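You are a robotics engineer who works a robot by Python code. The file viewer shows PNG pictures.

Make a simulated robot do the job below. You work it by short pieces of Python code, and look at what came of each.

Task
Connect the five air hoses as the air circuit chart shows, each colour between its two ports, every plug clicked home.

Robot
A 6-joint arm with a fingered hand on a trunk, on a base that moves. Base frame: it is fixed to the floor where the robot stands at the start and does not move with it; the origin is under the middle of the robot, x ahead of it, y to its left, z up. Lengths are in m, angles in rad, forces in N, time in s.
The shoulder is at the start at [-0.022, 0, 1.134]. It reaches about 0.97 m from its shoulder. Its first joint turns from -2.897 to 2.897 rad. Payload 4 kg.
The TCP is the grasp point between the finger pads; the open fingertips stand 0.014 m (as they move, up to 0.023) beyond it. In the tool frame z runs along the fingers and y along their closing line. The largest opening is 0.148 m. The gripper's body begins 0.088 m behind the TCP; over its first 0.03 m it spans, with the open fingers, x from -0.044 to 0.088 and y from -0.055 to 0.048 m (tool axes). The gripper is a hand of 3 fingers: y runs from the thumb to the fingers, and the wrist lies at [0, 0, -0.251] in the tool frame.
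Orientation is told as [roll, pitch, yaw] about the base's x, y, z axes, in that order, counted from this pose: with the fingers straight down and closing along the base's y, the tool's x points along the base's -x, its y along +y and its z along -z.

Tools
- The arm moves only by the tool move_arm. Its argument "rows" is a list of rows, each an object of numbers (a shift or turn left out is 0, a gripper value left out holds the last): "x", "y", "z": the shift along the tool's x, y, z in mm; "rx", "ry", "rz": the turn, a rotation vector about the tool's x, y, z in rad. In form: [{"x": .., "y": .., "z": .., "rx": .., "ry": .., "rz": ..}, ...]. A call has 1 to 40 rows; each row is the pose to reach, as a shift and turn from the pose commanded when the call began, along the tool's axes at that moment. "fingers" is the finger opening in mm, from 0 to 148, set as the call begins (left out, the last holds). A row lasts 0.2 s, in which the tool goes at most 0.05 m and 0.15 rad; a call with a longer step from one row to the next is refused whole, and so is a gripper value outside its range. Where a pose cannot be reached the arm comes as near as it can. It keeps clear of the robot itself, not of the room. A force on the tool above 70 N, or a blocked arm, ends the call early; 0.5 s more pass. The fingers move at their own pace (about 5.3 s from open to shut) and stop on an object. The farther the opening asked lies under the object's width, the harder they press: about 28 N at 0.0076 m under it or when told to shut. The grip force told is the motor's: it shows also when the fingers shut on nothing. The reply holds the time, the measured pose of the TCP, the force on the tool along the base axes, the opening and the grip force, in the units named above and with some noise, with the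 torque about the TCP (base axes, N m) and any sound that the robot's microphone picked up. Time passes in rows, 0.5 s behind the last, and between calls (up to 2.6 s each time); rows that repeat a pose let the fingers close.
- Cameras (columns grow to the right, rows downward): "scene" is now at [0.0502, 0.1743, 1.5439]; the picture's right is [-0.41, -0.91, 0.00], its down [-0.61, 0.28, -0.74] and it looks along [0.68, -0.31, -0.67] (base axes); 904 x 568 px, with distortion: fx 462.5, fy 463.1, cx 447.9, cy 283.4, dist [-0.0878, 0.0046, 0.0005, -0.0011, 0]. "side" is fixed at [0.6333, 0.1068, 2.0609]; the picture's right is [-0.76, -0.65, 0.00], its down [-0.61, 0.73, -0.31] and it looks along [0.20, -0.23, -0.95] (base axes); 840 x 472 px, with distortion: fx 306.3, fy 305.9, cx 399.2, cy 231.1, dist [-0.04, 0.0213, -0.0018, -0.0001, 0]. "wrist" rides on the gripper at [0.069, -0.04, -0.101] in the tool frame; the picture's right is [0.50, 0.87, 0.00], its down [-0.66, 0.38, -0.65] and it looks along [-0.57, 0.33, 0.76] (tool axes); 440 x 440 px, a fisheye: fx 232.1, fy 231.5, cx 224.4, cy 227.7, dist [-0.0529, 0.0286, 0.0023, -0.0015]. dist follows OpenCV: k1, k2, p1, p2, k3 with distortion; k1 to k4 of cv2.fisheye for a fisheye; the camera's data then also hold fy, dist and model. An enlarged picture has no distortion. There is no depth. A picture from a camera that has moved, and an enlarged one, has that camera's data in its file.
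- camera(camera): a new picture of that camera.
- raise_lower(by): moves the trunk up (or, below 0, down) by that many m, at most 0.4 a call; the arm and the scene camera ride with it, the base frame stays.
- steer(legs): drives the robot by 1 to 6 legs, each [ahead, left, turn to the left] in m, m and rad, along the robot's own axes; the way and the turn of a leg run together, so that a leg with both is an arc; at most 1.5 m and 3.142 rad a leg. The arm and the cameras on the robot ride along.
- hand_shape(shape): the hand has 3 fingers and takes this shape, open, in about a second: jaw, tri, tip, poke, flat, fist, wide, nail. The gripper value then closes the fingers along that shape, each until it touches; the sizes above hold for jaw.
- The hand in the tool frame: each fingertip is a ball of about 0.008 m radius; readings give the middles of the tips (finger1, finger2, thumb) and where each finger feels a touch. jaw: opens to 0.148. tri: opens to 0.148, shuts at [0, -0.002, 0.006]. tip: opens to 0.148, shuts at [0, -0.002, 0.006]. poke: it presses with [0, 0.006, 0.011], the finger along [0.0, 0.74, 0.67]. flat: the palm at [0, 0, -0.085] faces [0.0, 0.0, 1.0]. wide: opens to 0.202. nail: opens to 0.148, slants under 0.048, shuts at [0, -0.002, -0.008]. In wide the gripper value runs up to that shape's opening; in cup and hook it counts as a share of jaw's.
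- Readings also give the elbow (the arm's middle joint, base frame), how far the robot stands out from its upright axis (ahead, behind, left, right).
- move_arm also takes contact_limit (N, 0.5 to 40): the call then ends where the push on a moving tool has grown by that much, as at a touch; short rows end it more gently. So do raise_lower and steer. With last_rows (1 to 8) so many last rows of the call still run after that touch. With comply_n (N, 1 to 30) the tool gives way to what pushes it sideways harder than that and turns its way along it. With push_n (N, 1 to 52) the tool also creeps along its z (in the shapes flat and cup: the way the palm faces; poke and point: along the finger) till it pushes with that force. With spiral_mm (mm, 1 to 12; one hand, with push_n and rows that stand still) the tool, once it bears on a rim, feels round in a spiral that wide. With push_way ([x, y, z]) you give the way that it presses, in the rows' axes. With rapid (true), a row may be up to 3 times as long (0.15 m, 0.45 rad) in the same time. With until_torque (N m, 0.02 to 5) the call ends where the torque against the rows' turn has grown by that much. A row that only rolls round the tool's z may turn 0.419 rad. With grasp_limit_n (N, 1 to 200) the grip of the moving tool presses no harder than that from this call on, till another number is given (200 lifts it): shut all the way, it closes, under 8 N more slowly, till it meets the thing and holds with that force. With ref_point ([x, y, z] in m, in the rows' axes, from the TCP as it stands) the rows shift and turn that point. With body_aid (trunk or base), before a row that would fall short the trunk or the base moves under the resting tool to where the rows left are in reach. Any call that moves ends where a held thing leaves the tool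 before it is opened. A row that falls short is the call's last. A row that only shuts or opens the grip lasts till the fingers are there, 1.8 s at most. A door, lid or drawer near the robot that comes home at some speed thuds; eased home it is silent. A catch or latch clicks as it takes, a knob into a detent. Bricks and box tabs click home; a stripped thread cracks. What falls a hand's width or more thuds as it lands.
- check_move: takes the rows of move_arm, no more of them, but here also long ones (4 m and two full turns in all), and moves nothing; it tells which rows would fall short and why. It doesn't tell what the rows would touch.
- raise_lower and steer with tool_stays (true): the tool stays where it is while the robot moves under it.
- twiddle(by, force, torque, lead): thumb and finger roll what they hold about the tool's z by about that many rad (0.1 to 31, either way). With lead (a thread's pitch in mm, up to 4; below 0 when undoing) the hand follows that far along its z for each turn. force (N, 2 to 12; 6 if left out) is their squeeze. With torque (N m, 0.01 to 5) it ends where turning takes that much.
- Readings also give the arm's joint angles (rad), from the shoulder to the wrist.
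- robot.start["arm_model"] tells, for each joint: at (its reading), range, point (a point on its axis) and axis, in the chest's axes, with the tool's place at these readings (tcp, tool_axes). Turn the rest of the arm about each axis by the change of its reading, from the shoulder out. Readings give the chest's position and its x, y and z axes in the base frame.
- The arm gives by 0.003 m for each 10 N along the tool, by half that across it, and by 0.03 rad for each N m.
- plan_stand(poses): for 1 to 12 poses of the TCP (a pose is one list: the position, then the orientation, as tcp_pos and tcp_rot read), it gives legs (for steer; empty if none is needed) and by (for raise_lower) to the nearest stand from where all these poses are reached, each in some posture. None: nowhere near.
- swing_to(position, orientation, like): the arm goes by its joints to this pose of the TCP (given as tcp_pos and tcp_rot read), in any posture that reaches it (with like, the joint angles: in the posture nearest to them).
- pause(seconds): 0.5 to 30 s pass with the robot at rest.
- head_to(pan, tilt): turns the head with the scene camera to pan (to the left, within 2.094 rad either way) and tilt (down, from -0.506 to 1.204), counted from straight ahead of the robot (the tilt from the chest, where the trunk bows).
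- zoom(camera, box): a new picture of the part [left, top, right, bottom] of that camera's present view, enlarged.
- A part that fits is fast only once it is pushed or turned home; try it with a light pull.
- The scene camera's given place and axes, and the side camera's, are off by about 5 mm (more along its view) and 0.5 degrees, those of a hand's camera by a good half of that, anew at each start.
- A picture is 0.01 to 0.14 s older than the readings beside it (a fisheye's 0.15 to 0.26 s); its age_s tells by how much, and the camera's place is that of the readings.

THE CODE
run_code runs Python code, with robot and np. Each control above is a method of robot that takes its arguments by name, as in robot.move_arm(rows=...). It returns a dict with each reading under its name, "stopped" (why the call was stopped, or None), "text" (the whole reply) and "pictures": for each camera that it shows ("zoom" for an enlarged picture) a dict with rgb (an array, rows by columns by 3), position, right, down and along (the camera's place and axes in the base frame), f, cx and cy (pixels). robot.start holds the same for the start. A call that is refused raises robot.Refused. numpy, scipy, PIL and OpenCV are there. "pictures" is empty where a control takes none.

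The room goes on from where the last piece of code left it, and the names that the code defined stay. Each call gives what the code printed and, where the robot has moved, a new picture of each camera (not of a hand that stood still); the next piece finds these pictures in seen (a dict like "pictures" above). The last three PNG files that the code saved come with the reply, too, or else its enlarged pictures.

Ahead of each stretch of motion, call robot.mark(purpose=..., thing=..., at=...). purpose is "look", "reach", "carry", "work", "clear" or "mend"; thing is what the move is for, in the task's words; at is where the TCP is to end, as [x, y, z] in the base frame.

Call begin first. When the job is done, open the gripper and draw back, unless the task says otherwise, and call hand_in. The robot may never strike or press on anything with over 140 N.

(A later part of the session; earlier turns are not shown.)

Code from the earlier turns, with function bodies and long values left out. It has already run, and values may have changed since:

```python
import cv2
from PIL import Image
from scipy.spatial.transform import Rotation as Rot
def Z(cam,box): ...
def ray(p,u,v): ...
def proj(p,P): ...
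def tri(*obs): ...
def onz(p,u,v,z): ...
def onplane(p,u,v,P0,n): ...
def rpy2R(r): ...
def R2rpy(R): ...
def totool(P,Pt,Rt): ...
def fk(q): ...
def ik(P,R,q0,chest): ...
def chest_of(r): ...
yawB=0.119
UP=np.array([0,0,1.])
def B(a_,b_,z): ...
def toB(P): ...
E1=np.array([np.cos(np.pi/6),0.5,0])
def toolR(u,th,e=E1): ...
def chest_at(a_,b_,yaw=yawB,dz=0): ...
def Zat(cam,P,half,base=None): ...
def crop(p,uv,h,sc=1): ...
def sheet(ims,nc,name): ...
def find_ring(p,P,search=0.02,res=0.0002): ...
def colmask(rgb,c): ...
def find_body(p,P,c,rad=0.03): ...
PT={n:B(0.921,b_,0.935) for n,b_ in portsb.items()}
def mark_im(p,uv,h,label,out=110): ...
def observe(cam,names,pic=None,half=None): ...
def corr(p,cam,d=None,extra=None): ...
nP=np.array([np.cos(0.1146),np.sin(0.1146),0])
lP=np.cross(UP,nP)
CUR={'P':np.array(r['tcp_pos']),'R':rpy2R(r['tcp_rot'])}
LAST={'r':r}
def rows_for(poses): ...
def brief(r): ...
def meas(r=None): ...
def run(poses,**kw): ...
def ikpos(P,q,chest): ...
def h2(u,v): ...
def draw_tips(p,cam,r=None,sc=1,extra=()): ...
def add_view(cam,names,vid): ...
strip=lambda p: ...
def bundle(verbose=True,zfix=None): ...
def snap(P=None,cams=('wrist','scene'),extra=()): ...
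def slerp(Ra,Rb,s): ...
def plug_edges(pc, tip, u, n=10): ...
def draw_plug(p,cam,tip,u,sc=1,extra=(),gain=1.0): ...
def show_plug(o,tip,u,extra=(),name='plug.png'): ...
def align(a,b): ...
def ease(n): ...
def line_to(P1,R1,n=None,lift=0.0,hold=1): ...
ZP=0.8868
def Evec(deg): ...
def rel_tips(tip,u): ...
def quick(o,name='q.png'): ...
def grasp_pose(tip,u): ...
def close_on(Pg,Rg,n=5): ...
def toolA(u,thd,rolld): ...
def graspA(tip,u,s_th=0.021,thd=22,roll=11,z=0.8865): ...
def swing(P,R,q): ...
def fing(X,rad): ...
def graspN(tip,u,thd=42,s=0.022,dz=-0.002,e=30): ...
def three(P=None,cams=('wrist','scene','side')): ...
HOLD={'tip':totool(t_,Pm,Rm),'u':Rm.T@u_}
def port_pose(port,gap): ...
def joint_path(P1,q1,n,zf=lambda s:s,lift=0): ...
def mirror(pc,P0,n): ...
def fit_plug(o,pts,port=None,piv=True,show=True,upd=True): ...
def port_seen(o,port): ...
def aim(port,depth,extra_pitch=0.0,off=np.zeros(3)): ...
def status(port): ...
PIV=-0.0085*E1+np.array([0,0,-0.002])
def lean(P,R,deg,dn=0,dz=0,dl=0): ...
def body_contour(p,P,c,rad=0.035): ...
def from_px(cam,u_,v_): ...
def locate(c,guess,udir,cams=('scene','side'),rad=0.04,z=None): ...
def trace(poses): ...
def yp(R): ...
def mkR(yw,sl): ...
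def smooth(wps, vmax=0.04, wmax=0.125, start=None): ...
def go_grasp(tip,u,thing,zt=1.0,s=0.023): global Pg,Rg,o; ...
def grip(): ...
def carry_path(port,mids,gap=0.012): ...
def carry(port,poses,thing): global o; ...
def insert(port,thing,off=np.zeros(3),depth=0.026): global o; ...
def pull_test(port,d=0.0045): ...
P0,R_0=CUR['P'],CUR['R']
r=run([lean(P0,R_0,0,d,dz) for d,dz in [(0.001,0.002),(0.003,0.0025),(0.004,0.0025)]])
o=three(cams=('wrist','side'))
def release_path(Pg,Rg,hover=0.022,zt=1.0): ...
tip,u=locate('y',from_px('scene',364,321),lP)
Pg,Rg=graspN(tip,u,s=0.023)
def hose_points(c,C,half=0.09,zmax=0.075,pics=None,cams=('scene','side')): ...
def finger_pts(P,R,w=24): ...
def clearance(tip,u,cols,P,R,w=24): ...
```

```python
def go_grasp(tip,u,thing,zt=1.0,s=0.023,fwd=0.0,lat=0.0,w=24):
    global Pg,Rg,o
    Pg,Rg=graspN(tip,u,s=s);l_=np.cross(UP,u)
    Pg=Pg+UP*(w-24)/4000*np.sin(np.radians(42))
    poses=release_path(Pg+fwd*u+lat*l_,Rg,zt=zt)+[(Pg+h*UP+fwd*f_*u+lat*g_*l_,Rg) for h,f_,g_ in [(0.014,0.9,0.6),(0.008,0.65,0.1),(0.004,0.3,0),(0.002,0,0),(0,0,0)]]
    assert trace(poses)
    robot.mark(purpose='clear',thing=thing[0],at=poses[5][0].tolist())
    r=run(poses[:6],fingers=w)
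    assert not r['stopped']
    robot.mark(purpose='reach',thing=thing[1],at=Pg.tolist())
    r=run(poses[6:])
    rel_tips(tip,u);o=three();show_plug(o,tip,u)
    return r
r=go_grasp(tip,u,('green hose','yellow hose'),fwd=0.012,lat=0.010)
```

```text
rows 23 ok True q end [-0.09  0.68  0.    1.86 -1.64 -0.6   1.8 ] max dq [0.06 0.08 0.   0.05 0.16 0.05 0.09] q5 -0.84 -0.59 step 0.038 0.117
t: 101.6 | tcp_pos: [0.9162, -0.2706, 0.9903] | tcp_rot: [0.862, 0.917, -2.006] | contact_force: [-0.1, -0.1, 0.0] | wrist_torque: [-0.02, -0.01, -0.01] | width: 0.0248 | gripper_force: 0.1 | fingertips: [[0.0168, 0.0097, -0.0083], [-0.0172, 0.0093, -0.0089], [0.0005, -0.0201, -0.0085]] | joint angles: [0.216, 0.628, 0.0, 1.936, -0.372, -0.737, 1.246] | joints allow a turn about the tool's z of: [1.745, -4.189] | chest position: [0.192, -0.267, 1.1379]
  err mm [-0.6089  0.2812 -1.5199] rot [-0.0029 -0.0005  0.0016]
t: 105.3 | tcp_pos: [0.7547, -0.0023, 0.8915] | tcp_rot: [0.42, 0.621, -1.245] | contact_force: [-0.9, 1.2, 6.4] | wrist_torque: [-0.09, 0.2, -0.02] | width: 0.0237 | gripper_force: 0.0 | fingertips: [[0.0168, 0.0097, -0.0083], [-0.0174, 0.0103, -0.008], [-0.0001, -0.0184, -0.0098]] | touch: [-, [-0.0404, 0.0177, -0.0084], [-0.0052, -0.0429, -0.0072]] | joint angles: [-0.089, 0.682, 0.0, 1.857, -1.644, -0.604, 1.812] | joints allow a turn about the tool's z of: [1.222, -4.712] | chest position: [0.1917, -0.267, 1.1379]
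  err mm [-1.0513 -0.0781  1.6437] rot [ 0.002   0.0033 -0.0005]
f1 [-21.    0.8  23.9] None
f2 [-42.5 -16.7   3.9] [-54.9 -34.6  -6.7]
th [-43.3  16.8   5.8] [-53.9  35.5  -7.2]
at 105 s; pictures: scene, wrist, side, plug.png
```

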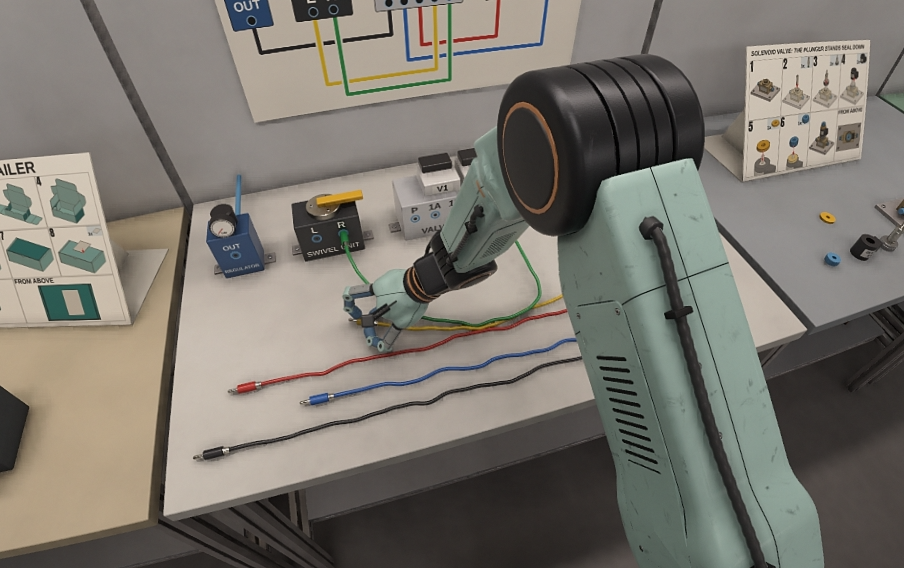

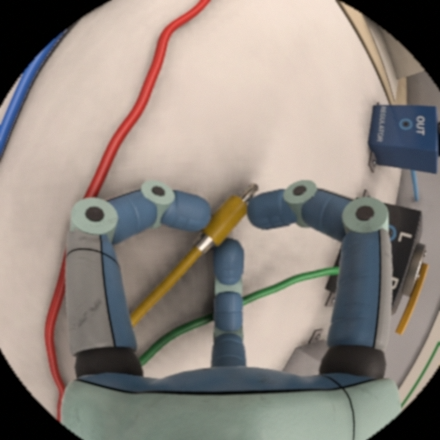

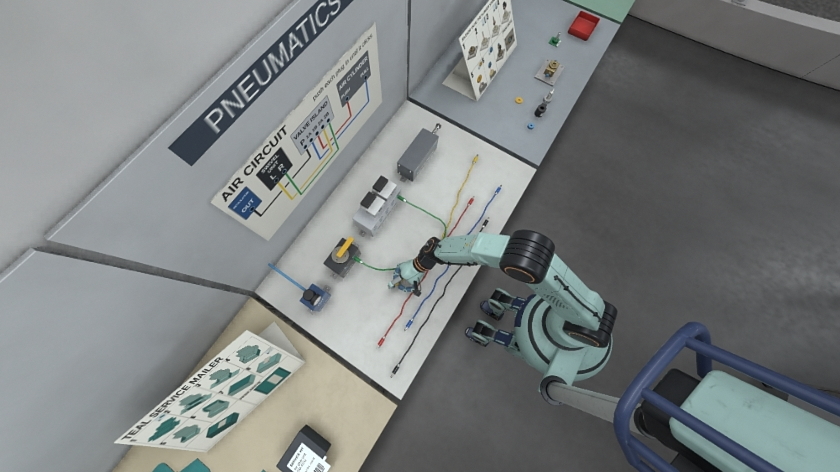

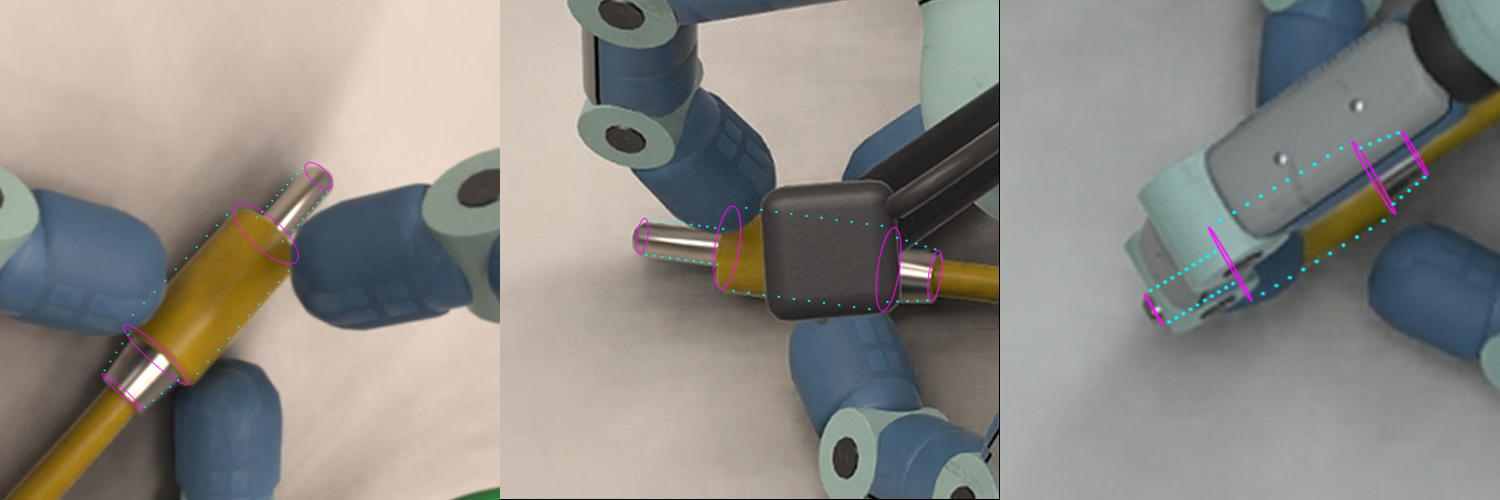

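```python
ROLLS={'L':20,'2A':35,'1B':35,'1A':35,'P':35}
def rollM(port): return Rot.from_rotvec(-nP*np.radians(ROLLS.get(port,0))).as_matrix()
def port_pose(port,gap):
    R=rollM(port)@toolR(nP,np.radians(53));R=align(R@HOLD['u'],nP)@R
    return PT[port]-gap*nP-R@HOLD['tip'],R
HOLD0={'tip':np.array([0.0134,0.005,0.0265]),'u':np.array([0.537,0.253,0.805])};HOLD0['u']/=np.linalg.norm(HOLD0['u'])
def carry_path(port,mids,gap=0.012):
    HOLD.update(HOLD0)
    P1,R1=port_pose(port,gap);y0,s0=yp(Rg);y1,s1=yp(R1);rl=Rot.from_matrix(mkR(y1,s1).T@R1).as_rotvec()[2]
    a_=[(Pg+UP*h,Rg) for h in (-0.001,0.003,0.010)]
    wps=[(Pg+0.035*UP,Rg)]+[(B(*m[:3]),mkR(y0+m[3]*(y1-y0),np.radians(m[4]))@Rot.from_rotvec([0,0,rl*m[3]]).as_matrix()) for m in mids]+[(P1-0.012*nP+0.003*UP,R1),(P1,R1)]
    return a_+smooth(wps,vmax=0.028,wmax=0.10,start=a_[-1])+[(P1,R1)]
poses=carry_path('L',[(0.81,-0.05,0.965,0.6,53)])
print({k:(toB(v[8]-PT['L'])*1000).round(0) for k,v in finger_pts(*poses[-1],w=12).items()})
assert trace(poses)
ok=grip();print(ok)
if ok: r=carry('L',poses,'yellow hose')
else: o=three();show_plug(o,tip,u)
```

```text
{'f1': array([-31.,  13.,  38.]), 'f2': array([-64., -29.,   8.]), 'th': array([-61.,  28., -12.])}
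rows 23 ok True q end [-0.55  0.88  0.    1.44  1.43 -0.73 -0.27] max dq [0.04 0.06 0.   0.11 0.28 0.06 0.2 ] q5 -0.74 -0.4 step 0.019 0.083
t: 107.0 | tcp_pos: [0.7536, -0.0032, 0.8899] | tcp_rot: [0.415, 0.621, -1.25] | contact_force: [-2.7, -0.7, 10.9] | mean force: [-1.5, 0.66, 10.82] | wrist_torque: [-0.12, 0.22, -0.07] | width: 0.0106 | gripper_force: 7.2 | fingertips: [[0.0071, 0.0041, -0.0116], [-0.0126, 0.0092, -0.0079], [-0.0005, -0.015, -0.0081]] | touch: [[0.0029, 0.0002, -0.0039], [-0.0089, 0.0028, -0.0011], [-0.0045, -0.0384, -0.0086]] | joint angles: [-0.087, 0.686, 0.0, 1.857, -1.646, -0.604, 1.813] | joints allow a turn about the tool's z of: [1.222, -4.712] | chest position: [0.1921, -0.2665, 1.1381]
  err mm [-2.2504 -0.8411  3.5437] rot [ 0.0007  0.0071 -0.0026]
f1 [-32.7   1.6  17.2] [-31.7   2.9   7.8]
f2 [-41.  -12.6   4.7] [-36.5  -5.2  -0.3]
th [-42.3  14.4   3.9] [-53.9  32.8  -5.7]
False
at 107 s; pictures: scene, wrist, side, plug.png
```

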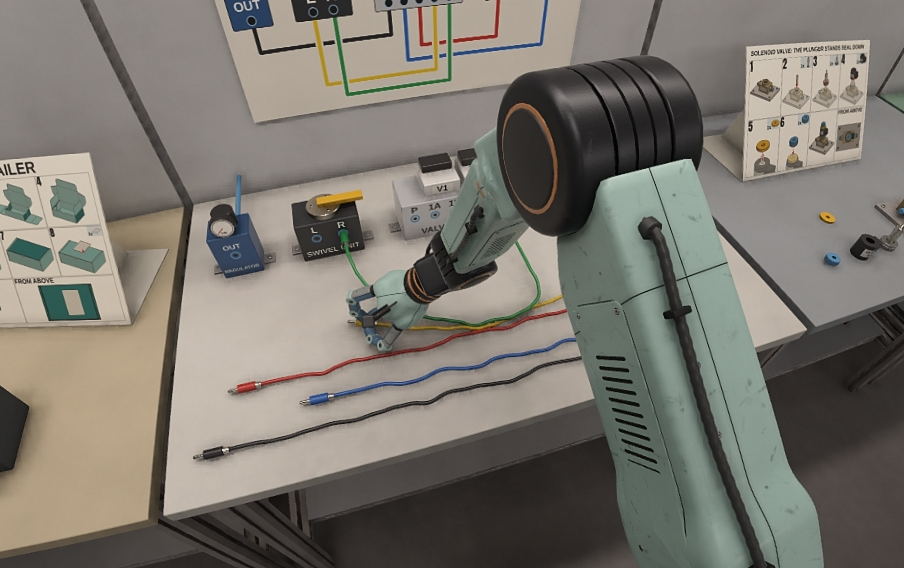

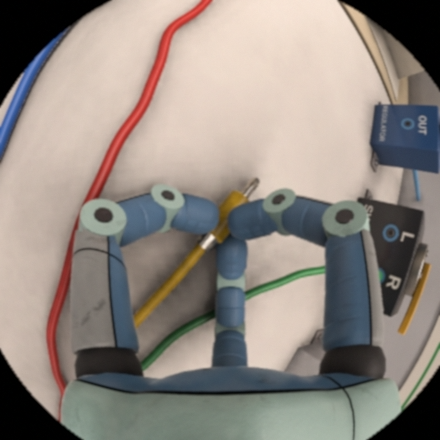

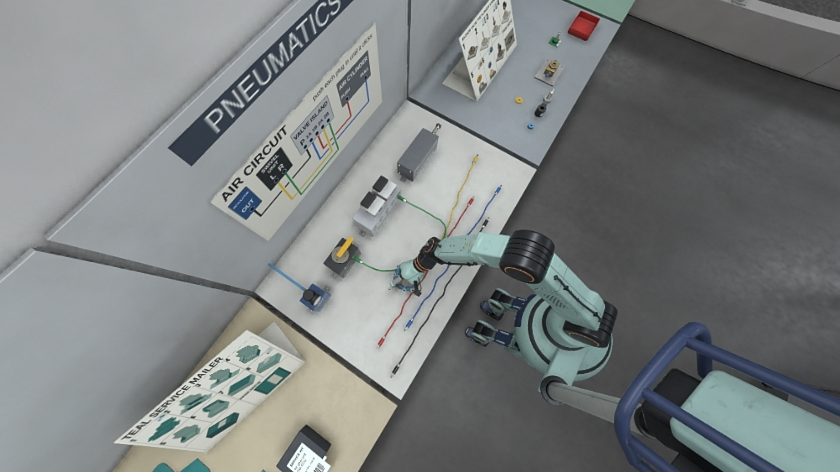

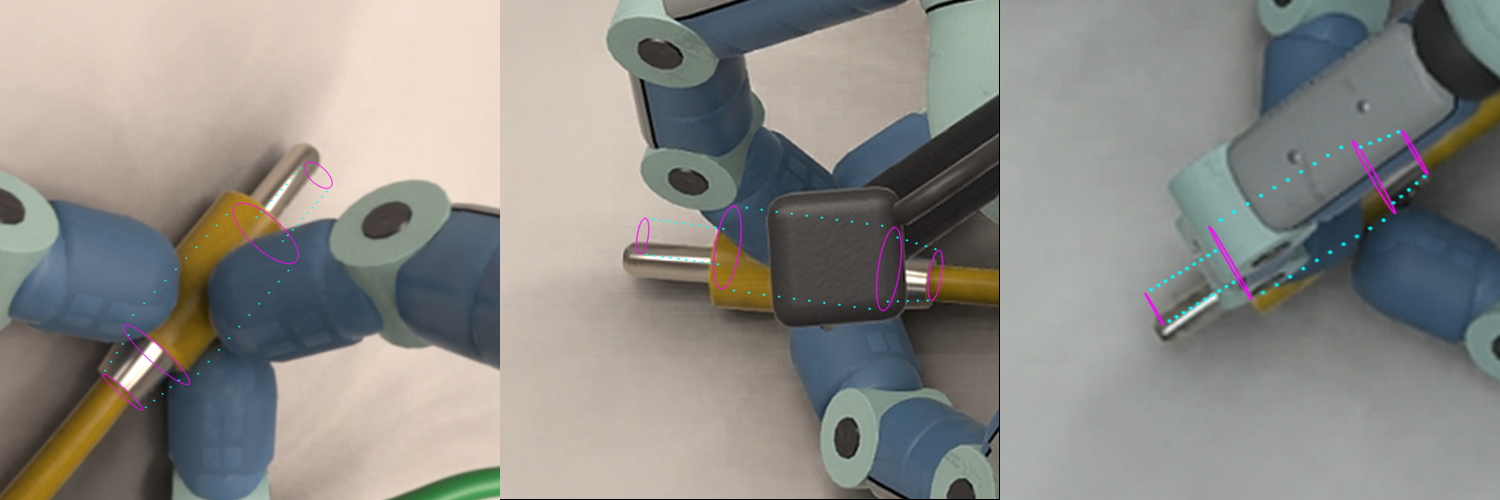

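```python
r=carry('L',poses,'yellow hose')
```

```text
t: 111.8 | tcp_pos: [0.8851, 0.0681, 0.9368] | tcp_rot: [0.893, 0.517, -2.123] | contact_force: [0.0, -0.4, 0.6] | wrist_torque: [-0.03, 0.03, 0.0] | width: 0.0056 | gripper_force: 8.5 | fingertips: [[-0.0002, -0.0003, -0.0136], [-0.0068, 0.0103, -0.0086], [-0.0005, -0.014, -0.0067]] | touch: [-, [-0.0036, 0.0044, -0.003], [-0.0043, -0.0103, 0.0002]] | joint angles: [-0.553, 0.876, 0.0, 1.452, 1.426, -0.73, -0.257] | joints allow a turn about the tool's z of: [3.142, -2.618] | chest position: [0.1934, -0.2651, 1.1378]
  err mm [-2.2584 -0.5163 -0.9052] rot [0.002  0.0023 0.0004]
at 112 s; pictures: scene, wrist, side, w.png, s.png, sd.png
```

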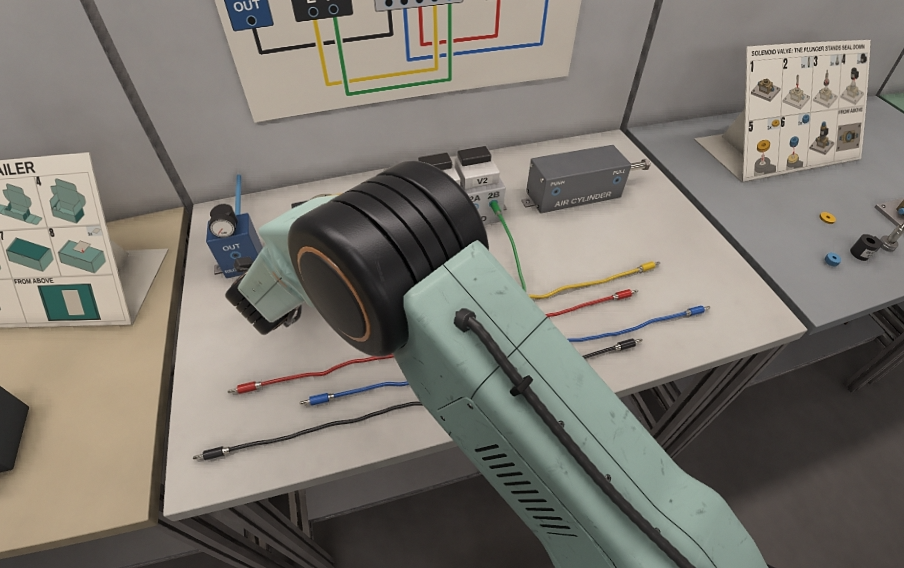

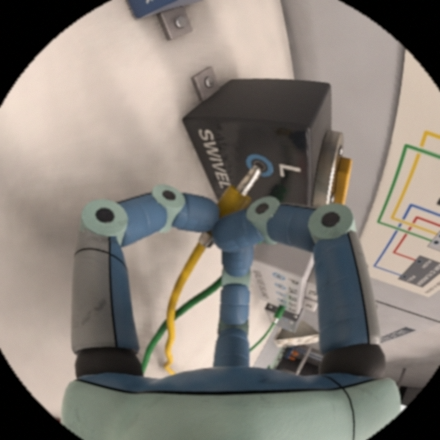

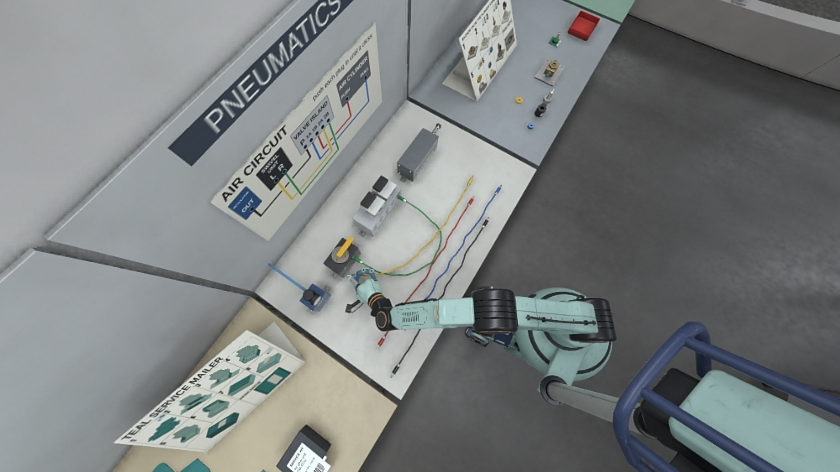

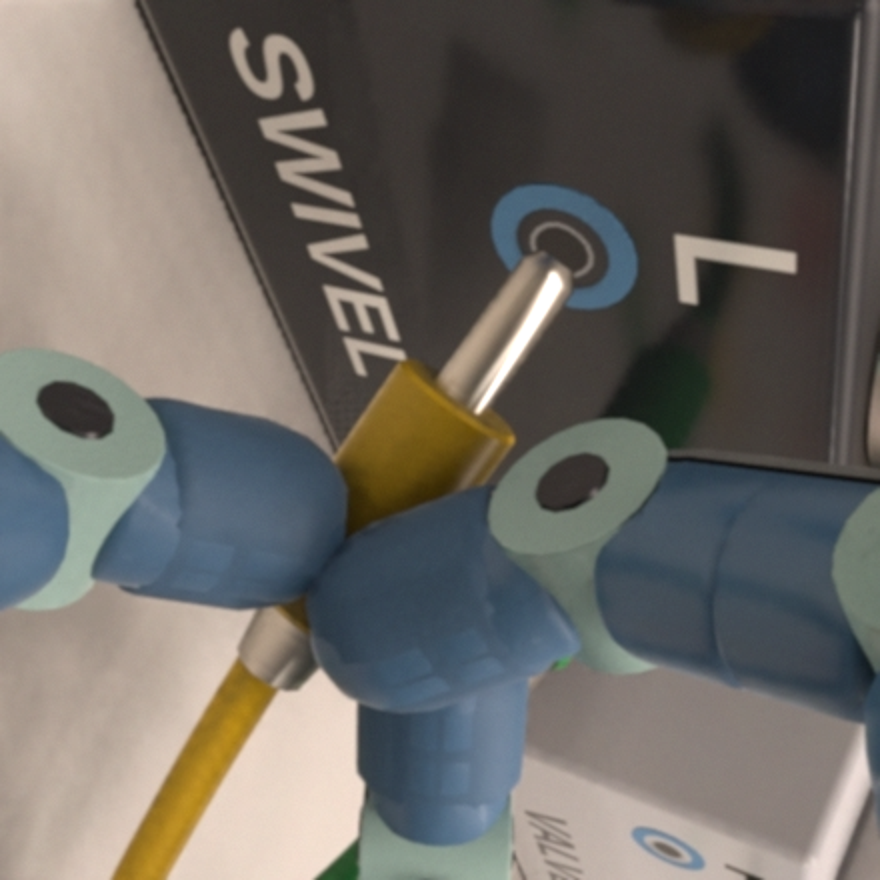

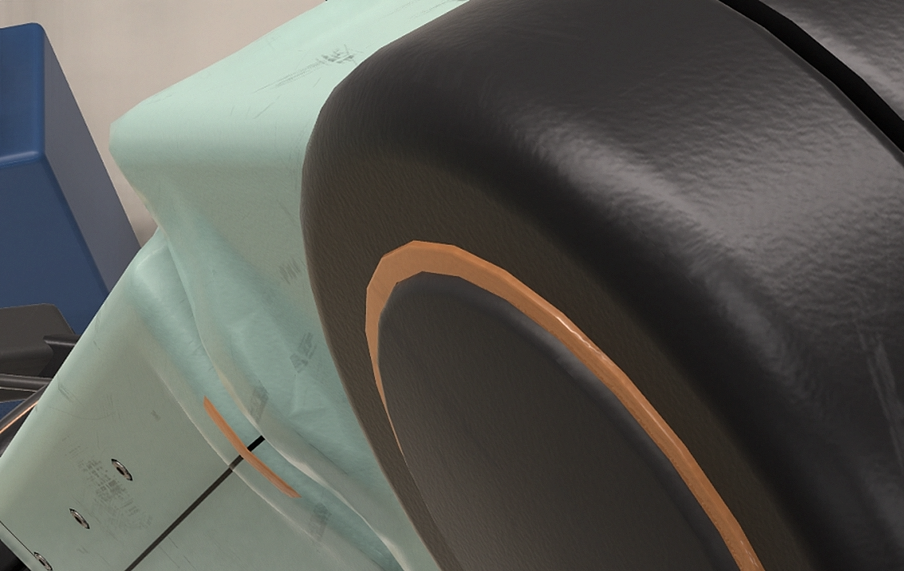

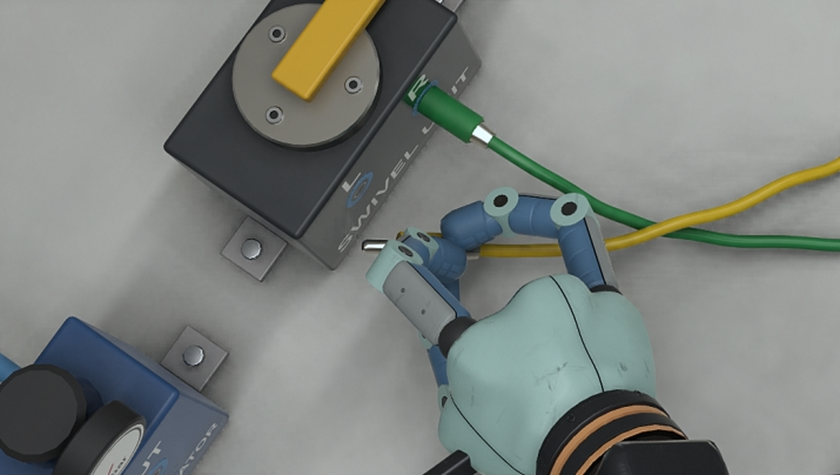

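```python
import inspect
print(HOLD,PIV,E1)
o=three();quick(o)
```

```text
{'tip': array([0.0134, 0.005 , 0.0265]), 'u': array([0.5369, 0.2529, 0.8048])} [-0.0074 -0.0043 -0.002 ] [0.866 0.5   0.   ]
at 112 s; pictures: w.png, s.png, sd.png
```

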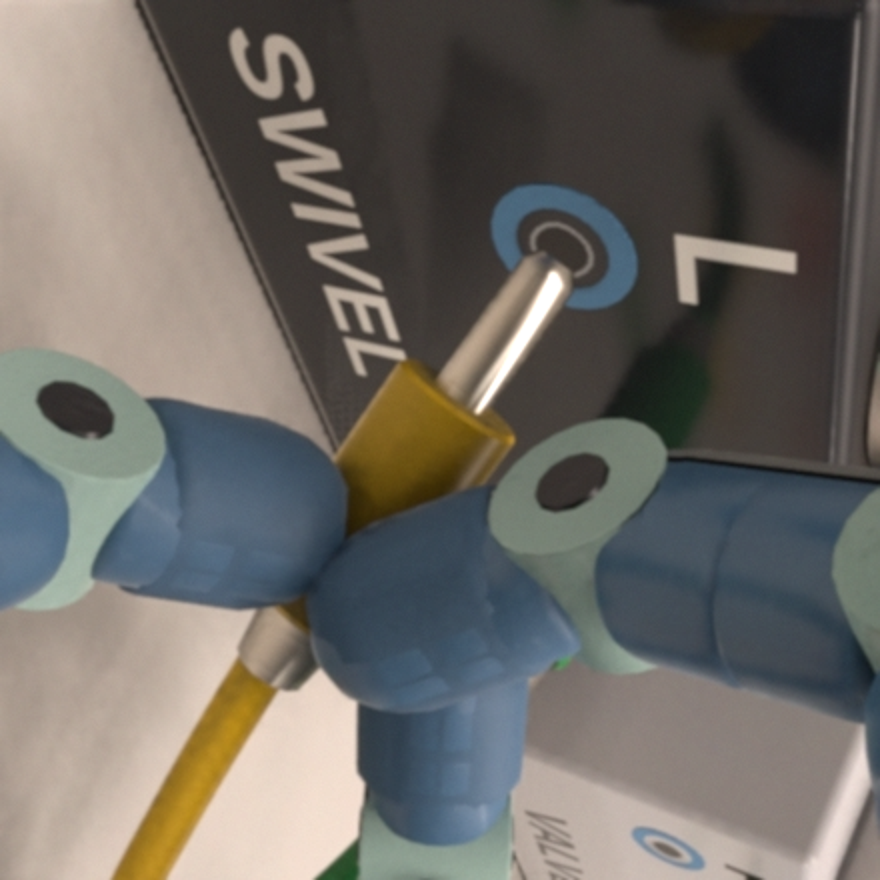

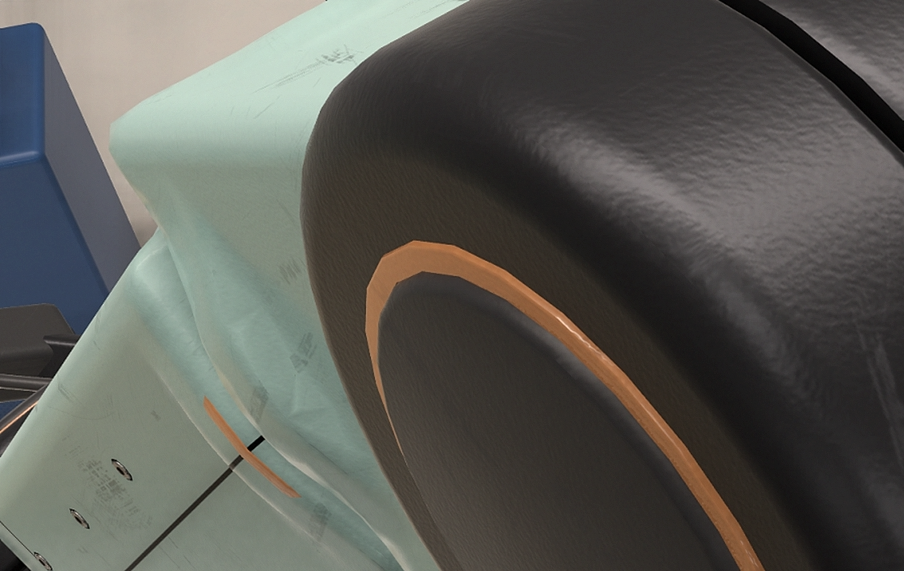

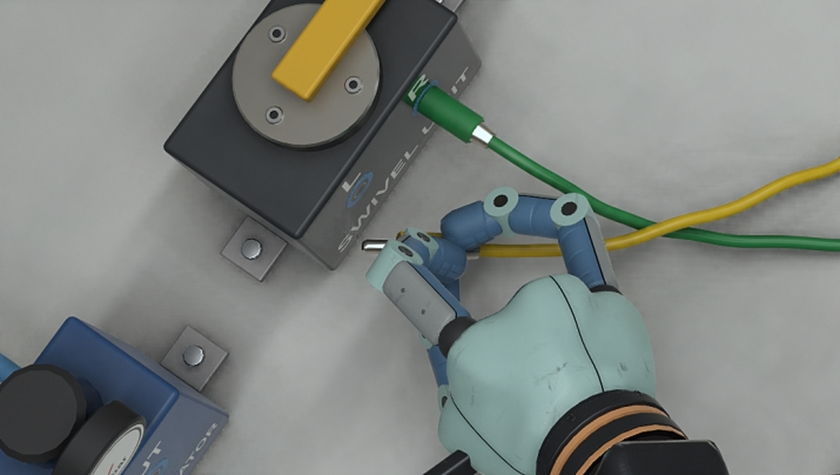

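```python
Pm,Rm=meas()
pw=corr(o['wrist'],'wrist');ps=corr(o['side'],'side')
T,e=tri((pw,*h2(553,266)),(ps,362,245));print(toB(T),e)
C,e=tri((pw,*h2(266,668)),(ps,481,252));print(toB(C),e,np.linalg.norm(T-C))
uu=(T-C)/np.linalg.norm(T-C)
HOLD.update(tip=totool(T,Pm,Rm),u=Rm.T@uu)
t,u_=fit_plug(o,{'wrist':{0:(553,266),52:(266,668)},'side':{0:(362,245),52:(481,252)}},'L',piv=False)
port_seen({k:o[k] for k in('wrist','side')},'L')
print(LAST['r']['text'])
r=robot.camera(camera='side');Image.fromarray(r['pictures']['side']['rgb']).save('side_full.png')
Image.fromarray(Z('side',[250,100,650,325])['rgb']).save('side_z.png')
```

```text
[ 0.9105 -0.0183  0.9473] [0.0013, 0.0013]
[ 0.87   -0.0449  0.9276] [0.0001, 0.0001] 0.052298267821386635
tip [ 0.9104 -0.0198  0.9466] u [0.7692 0.511  0.3838] cost 9.7 sd [ 0.5  0.5  0.4 11.3  8.4] offs [-0.  -0.   1.3 -1.2] | tool [29.6  0.4  9.3] [0.9534 0.1001 0.2847]
tip-port (n,l,z) mm [-20.6  17.8  13.3] yaw,pitch deg [31.  22.6]
f1 [-34.9   7.3  11.6] None
f2 [-38.8  -5.3  14.5] [-34.7  -3.8   6.9]
th [-34.6  12.5  -2.8] [-35.9   4.4  -5.6]
wrist ring q 0.76 offset (l,z) mm [-0.4  1.8]
side ring q 0.85 offset (l,z) mm [ 0.  -0.6]
t: 111.8
tcp_pos: [0.8851, 0.0681, 0.9368]
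tcp_rot: [0.893, 0.517, -2.123]
contact_force: [0.0, -0.4, 0.6]
wrist_torque: [-0.03, 0.03, 0.0]
width: 0.0056
gripper_force: 8.5
shape: nail
fingertips: [[-0.0002, -0.0003, -0.0136], [-0.0068, 0.0103, -0.0086], [-0.0005, -0.014, -0.0067]]
touch: [-, [-0.0036, 0.0044, -0.003], [-0.0043, -0.0103, 0.0002]]
joint angles: [-0.553, 0.876, 0.0, 1.452, 1.426, -0.73, -0.257]
elbow: [0.4863, -0.0619, 1.3108]
joints allow a turn about the tool's z of: [3.142, -2.618]
trunk travel left (down, up): [-0.283, 0.034]
robot x, y, heading: [0.2433, -0.2597, 0.117]
stands out: [0.689, 0.272, 0.38, 0.26]
chest position: [0.1934, -0.2651, 1.1378]
chest axes: [[0.9852, 0.1192, -0.1231], [-0.1201, 0.9928, 0.0], [0.1222, 0.0148, 0.9924]]
head pan, tilt: [-0.3, 0.862]
at 112 s; pictures: plug.png, side_full.png, side_z.png
```

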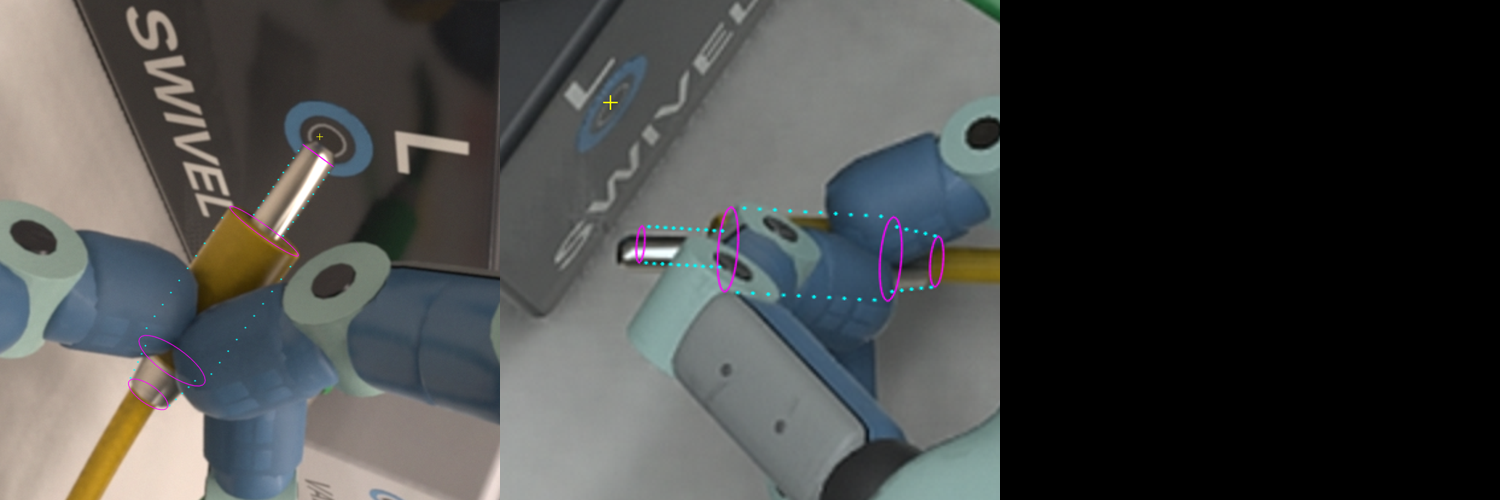

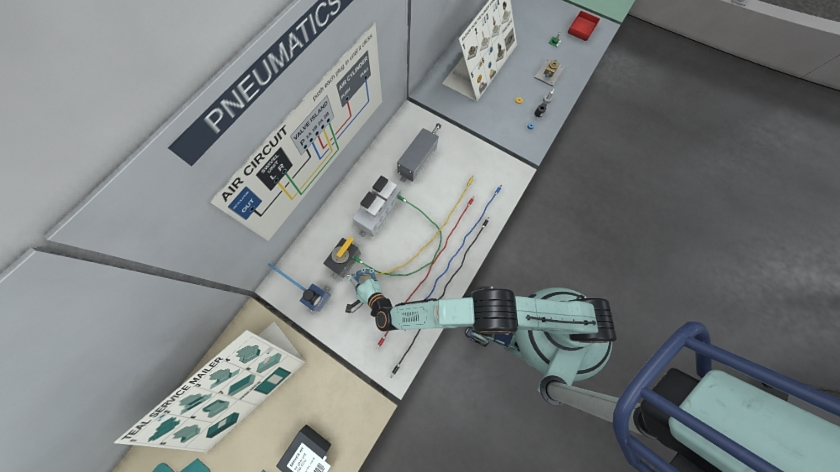

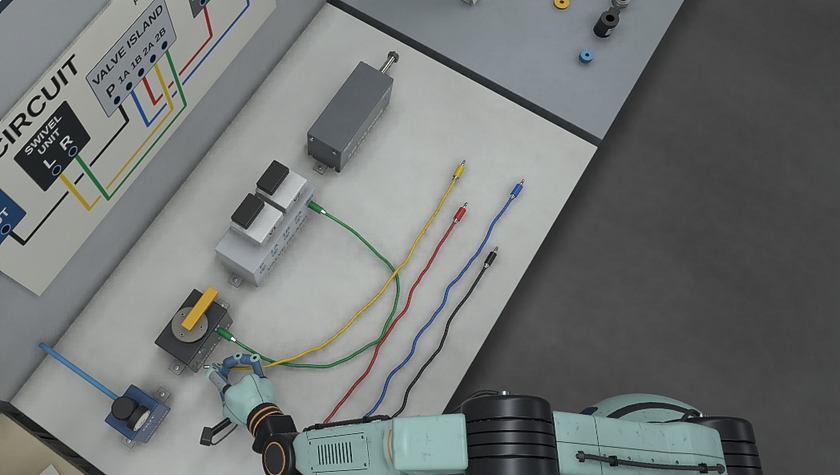

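```python
def dirB(deg): return np.array([np.cos(yawB+np.radians(deg)),np.sin(yawB+np.radians(deg)),0])
ud=dirB(20);Gp=B(0.848,-0.018,ZP)
Pd,Rd=graspN(Gp+0.039*ud,ud,thd=39,s=0.023)
print(toB(Pd),toB(Pd+Rd@HOLD['tip']),toB(Rd@HOLD['u']),toB(Pd+Rd@(HOLD['tip']-0.035*HOLD['u'])))
poses=smooth([(Pd+0.016*UP,Rd)],vmax=0.025,wmax=0.09)+[(Pd+h*UP,Rd) for h in (0.009,0.005,0.0025)]
trace(poses)
print([toB(P+R@HOLD['tip']).round(3).tolist() for P,R in poses])
```

```text
[ 0.8572 -0.0147  0.8886] [0.8766 0.0078 0.8976] [0.6745 0.6605 0.3298] [ 0.8529 -0.0153  0.8861]
rows 13 ok True q end [-0.39  0.8   0.    1.56  1.35 -0.07 -0.3 ] max dq [0.02 0.02 0.   0.04 0.38 0.07 0.39] q5 -0.66 -0.06 step 0.007 0.062
[[0.909, -0.017, 0.944], [0.905, -0.014, 0.941], [0.902, -0.011, 0.938], [0.898, -0.008, 0.935], [0.894, -0.006, 0.931], [0.891, -0.003, 0.928], [0.887, -0.0, 0.925], [0.884, 0.002, 0.921], [0.88, 0.005, 0.917], [0.877, 0.008, 0.914], [0.877, 0.008, 0.907], [0.877, 0.008, 0.903], [0.877, 0.008, 0.9]]
at 112 s; pictures: none, as the robot has not moved
```

```python
ch=chest_of(LAST['r']);q0=np.array(LAST['r']['joint angles'])
for hd in (0,10,20,25,30,35,40,45,55):
    ud=dirB(hd);Pd,Rd=graspN(Gp+0.039*ud,ud,thd=39,s=0.023)
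    poses=smooth([(Pd+0.016*UP,Rd)],vmax=0.025,wmax=0.09)+[(Pd+h*UP,Rd) for h in (0.009,0.005,0.0025)]
    print(hd,end=' ');trace(poses)
```

```text
0 rows 10 ok True q end [-0.48  0.83  0.    1.5   1.76 -0.35 -0.37] max dq [0.01 0.02 0.   0.02 0.13 0.06 0.1 ] q5 -0.67 -0.35 step 0.007 0.068
10 rows 11 ok True q end [-0.44  0.81  0.    1.55  1.6  -0.21 -0.38] max dq [0.01 0.02 0.   0.03 0.18 0.07 0.17] q5 -0.66 -0.21 step 0.007 0.066
20 rows 13 ok True q end [-0.39  0.8   0.    1.56  1.35 -0.07 -0.3 ] max dq [0.02 0.02 0.   0.04 0.38 0.07 0.39] q5 -0.66 -0.06 step 0.007 0.062
25 rows 13 ok True q end [-0.37  0.8   0.    1.56  2.57  0.01 -1.6 ] max dq [0.02 0.03 0.   0.05 1.03 0.08 1.03] q5 -0.66 0.01 step 0.007 0.068
30 rows 14 ok True q end [-0.35  0.8   0.    1.56 -1.57 -0.08  2.46] max dq [0.02 0.03 0.   0.05 1.19 0.07 1.16] q5 -0.66 -0.04 step 0.007 0.068
35 rows 15 ok True q end [-0.33  0.8   0.    1.55 -1.71 -0.15  2.51] max dq [0.02 0.03 0.   0.05 0.89 0.07 0.85] q5 -0.66 -0.07 step 0.007 0.068
40 rows 16 ok True q end [-0.31  0.81  0.    1.53 -1.8  -0.22  2.52] max dq [0.02 0.03 0.   0.05 0.7  0.07 0.66] q5 -0.66 -0.1 step 0.007 0.069
45 rows 17 ok True q end [-0.29  0.82  0.    1.5  -1.88 -0.29  2.51] max dq [0.02 0.03 0.   0.05 0.58 0.07 0.54] q5 -0.66 -0.13 step 0.007 0.069
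55 rows 19 ok True q end [-0.25  0.85  0.    1.43 -2.01 -0.44  2.49] max dq [0.02 0.03 0.   0.05 0.46 0.07 0.41] q5 -0.66 -0.17 step 0.007 0.07
at 112 s; pictures: none, as the robot has not moved
```

```python
Gp=B(0.850,-0.022,ZP);ud=dirB(-18);Pd,Rd=graspN(Gp+0.039*ud,ud,thd=39,s=0.023)
poses=smooth([(Pd+0.016*UP,Rd)],vmax=0.025,wmax=0.09)+[(Pd+h*UP,Rd) for h in (0.009,0.005,0.002)]
assert trace(poses)
robot.mark(purpose='mend',thing='yellow hose plug',at=poses[-1][0].tolist())
r=run(poses)
if not r['stopped']:
    r=run([poses[-1]]*3,fingers=26)
o=three();quick(o)
```

```text
rows 9 ok True q end [-0.54  0.89  0.    1.37  1.98 -0.6  -0.32] max dq [0.   0.01 0.   0.02 0.11 0.03 0.03] q5 -0.7 -0.6 step 0.008 0.09
t: 113.9 | tcp_pos: [0.8542, 0.0766, 0.8925] | tcp_rot: [0.386, 0.577, -2.689] | contact_force: [-0.3, 0.2, 5.2] | wrist_torque: [-0.02, 0.0, 0.02] | width: 0.0054 | gripper_force: 5.1 | fingertips: [[0.0024, 0.0007, -0.0121], [-0.0062, 0.0092, -0.0102], [0.0001, -0.0131, -0.0081]] | touch: [-, [-0.0037, 0.0051, -0.0059], [-0.0032, -0.0079, -0.0022]] | joint angles: [-0.536, 0.888, 0.0, 1.37, 1.979, -0.6, -0.326] | joints allow a turn about the tool's z of: [3.316, -2.618] | chest position: [0.1929, -0.2653, 1.1378]
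  err mm [-2.0539 -0.3278  1.9018] rot [-0.0007 -0.001   0.0081]
t: 116.2 | tcp_pos: [0.8556, 0.0779, 0.8934] | tcp_rot: [0.388, 0.575, -2.69] | contact_force: [-0.7, 0.2, 1.1] | mean force: [0.22, 0.11, 0.77] | wrist_torque: [-0.03, 0.0, 0.04] | width: 0.0266 | gripper_force: 0.0 | fingertips: [[0.0183, 0.0104, -0.0079], [-0.0182, 0.0111, -0.008], [-0.0001, -0.021, -0.0076]] | joint angles: [-0.536, 0.885, 0.0, 1.37, 1.984, -0.602, -0.332] | joints allow a turn about the tool's z of: [3.316, -2.618] | chest position: [0.1932, -0.2651, 1.1378]
  err mm [-0.5095  0.7968  2.8018] rot [-0.0031  0.0001  0.006 ]
at 116 s; pictures: scene, wrist, side, w.png, s.png, sd.png
```

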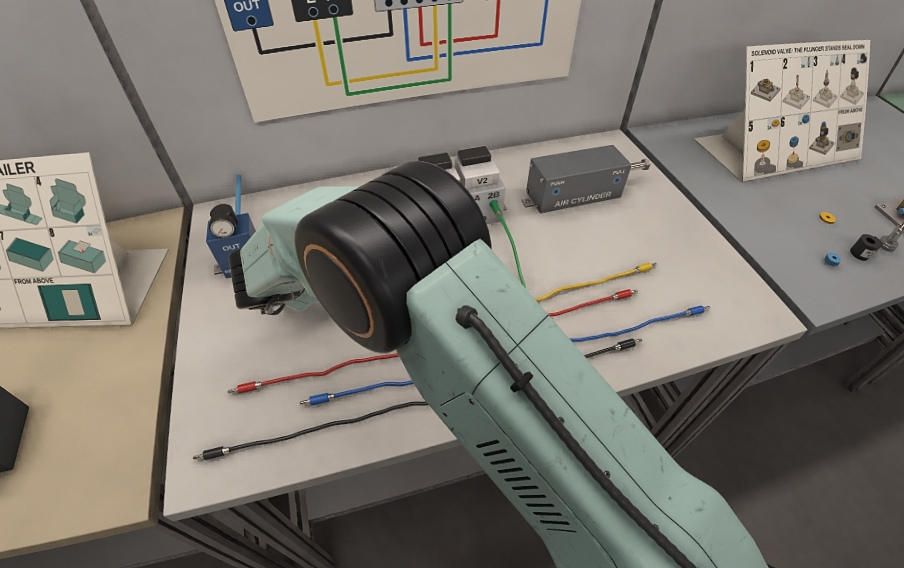

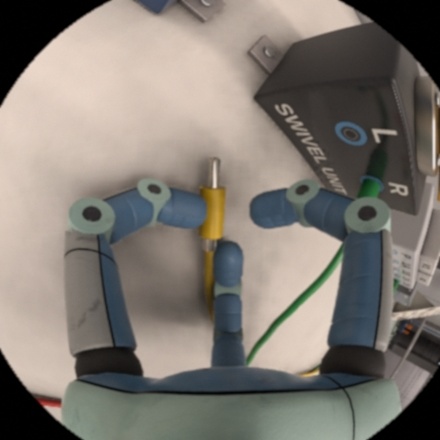

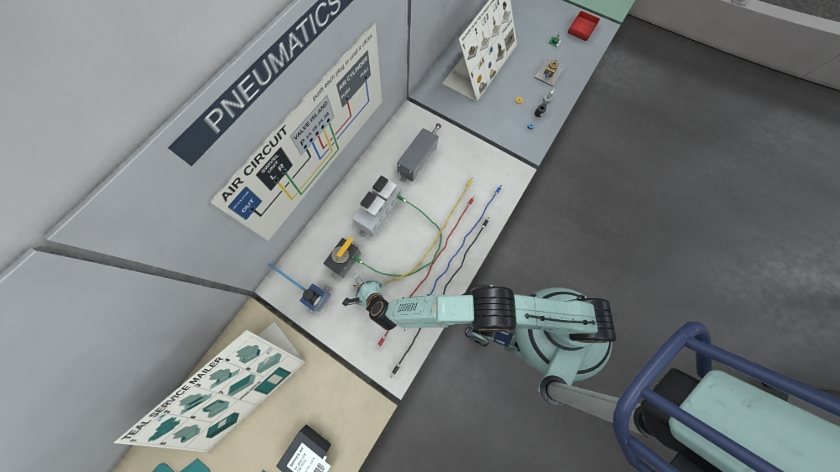

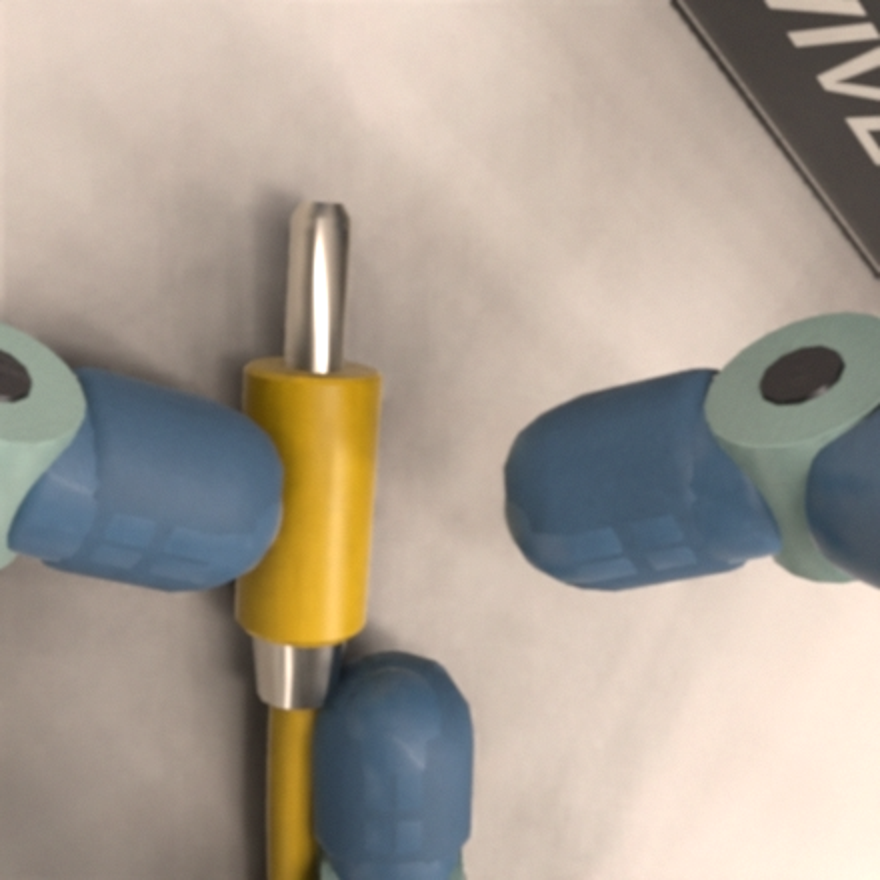

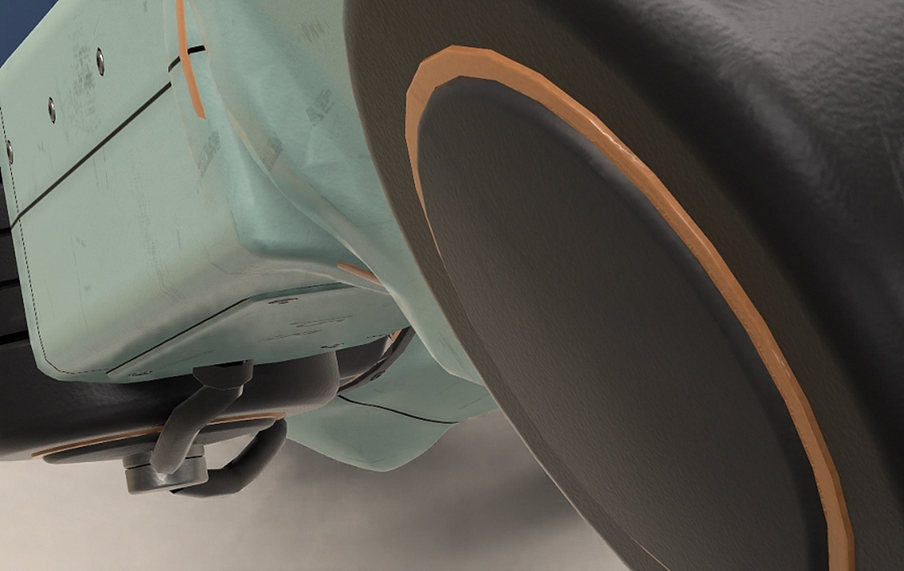

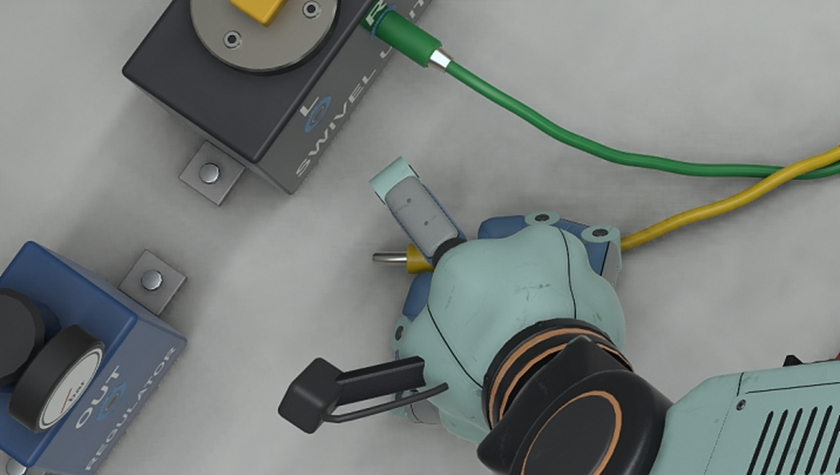

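```python
pw=corr(o['wrist'],'wrist');ps=corr(o['side'],'side')
T,e=tri((pw,*h2(321,207)),(ps,373,257));print(toB(T),e)
T1=onz(pw,*h2(321,207),ZP);C1=onz(pw,*h2(295,705),ZP);print(toB(T1),toB(C1),np.linalg.norm(T1-C1))
u=(T1-C1)/np.linalg.norm(T1-C1);tip=T1;print(np.degrees(np.arctan2(u[1],u[0])-yawB))
rel_tips(tip,u);show_plug({k:o[k] for k in('wrist','side')},tip,u)
Pm,Rm=meas();F=np.stack([u,np.cross(UP,u),UP],1)
for nm,p in finger_pts(Pm,Rm,26).items(): print(nm,((p[[0,7,15]]-tip)@F*1000).round(0).tolist())
pf=corr(seen['wrist'],'wrist')
for uv in [(209,270),(210,290),(211,310)]: print(((onz(pf,*uv,0.883)-tip)@F*1000).round(0))
for uv in [(626,244),(680,222),(750,198)]: print(((onz(ps,*uv,0.883)-tip)@F*1000).round(0))
```

```text
[ 0.8797 -0.0007  0.8946] [0.0006, 0.0006]
[ 0.8816 -0.0046  0.8868] [ 0.8362 -0.0323  0.8868] 0.05321190567714737
31.32388171610541
f1 [-22.1 -13.3  26. ] None
f2 [-52.3  -7.3   6.4] None
th [-24.6  16.9   5.8] None
f1 [[-21.0, -15.0, 24.0], [-14.0, -23.0, 43.0], [-17.0, -19.0, 78.0]]
f2 [[-52.0, -8.0, 4.0], [-73.0, -10.0, 4.0], [-102.0, -1.0, 21.0]]
th [[-23.0, 16.0, 4.0], [-18.0, 38.0, 3.0], [-24.0, 67.0, 21.0]]
[-68.  -2.  -4.]
[-83.  -4.  -4.]
[-101.   -5.   -4.]
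[-113.   -7.   -4.]
[-138.  -18.   -4.]
[-170.  -30.   -4.]
at 116 s; pictures: plug.png
```

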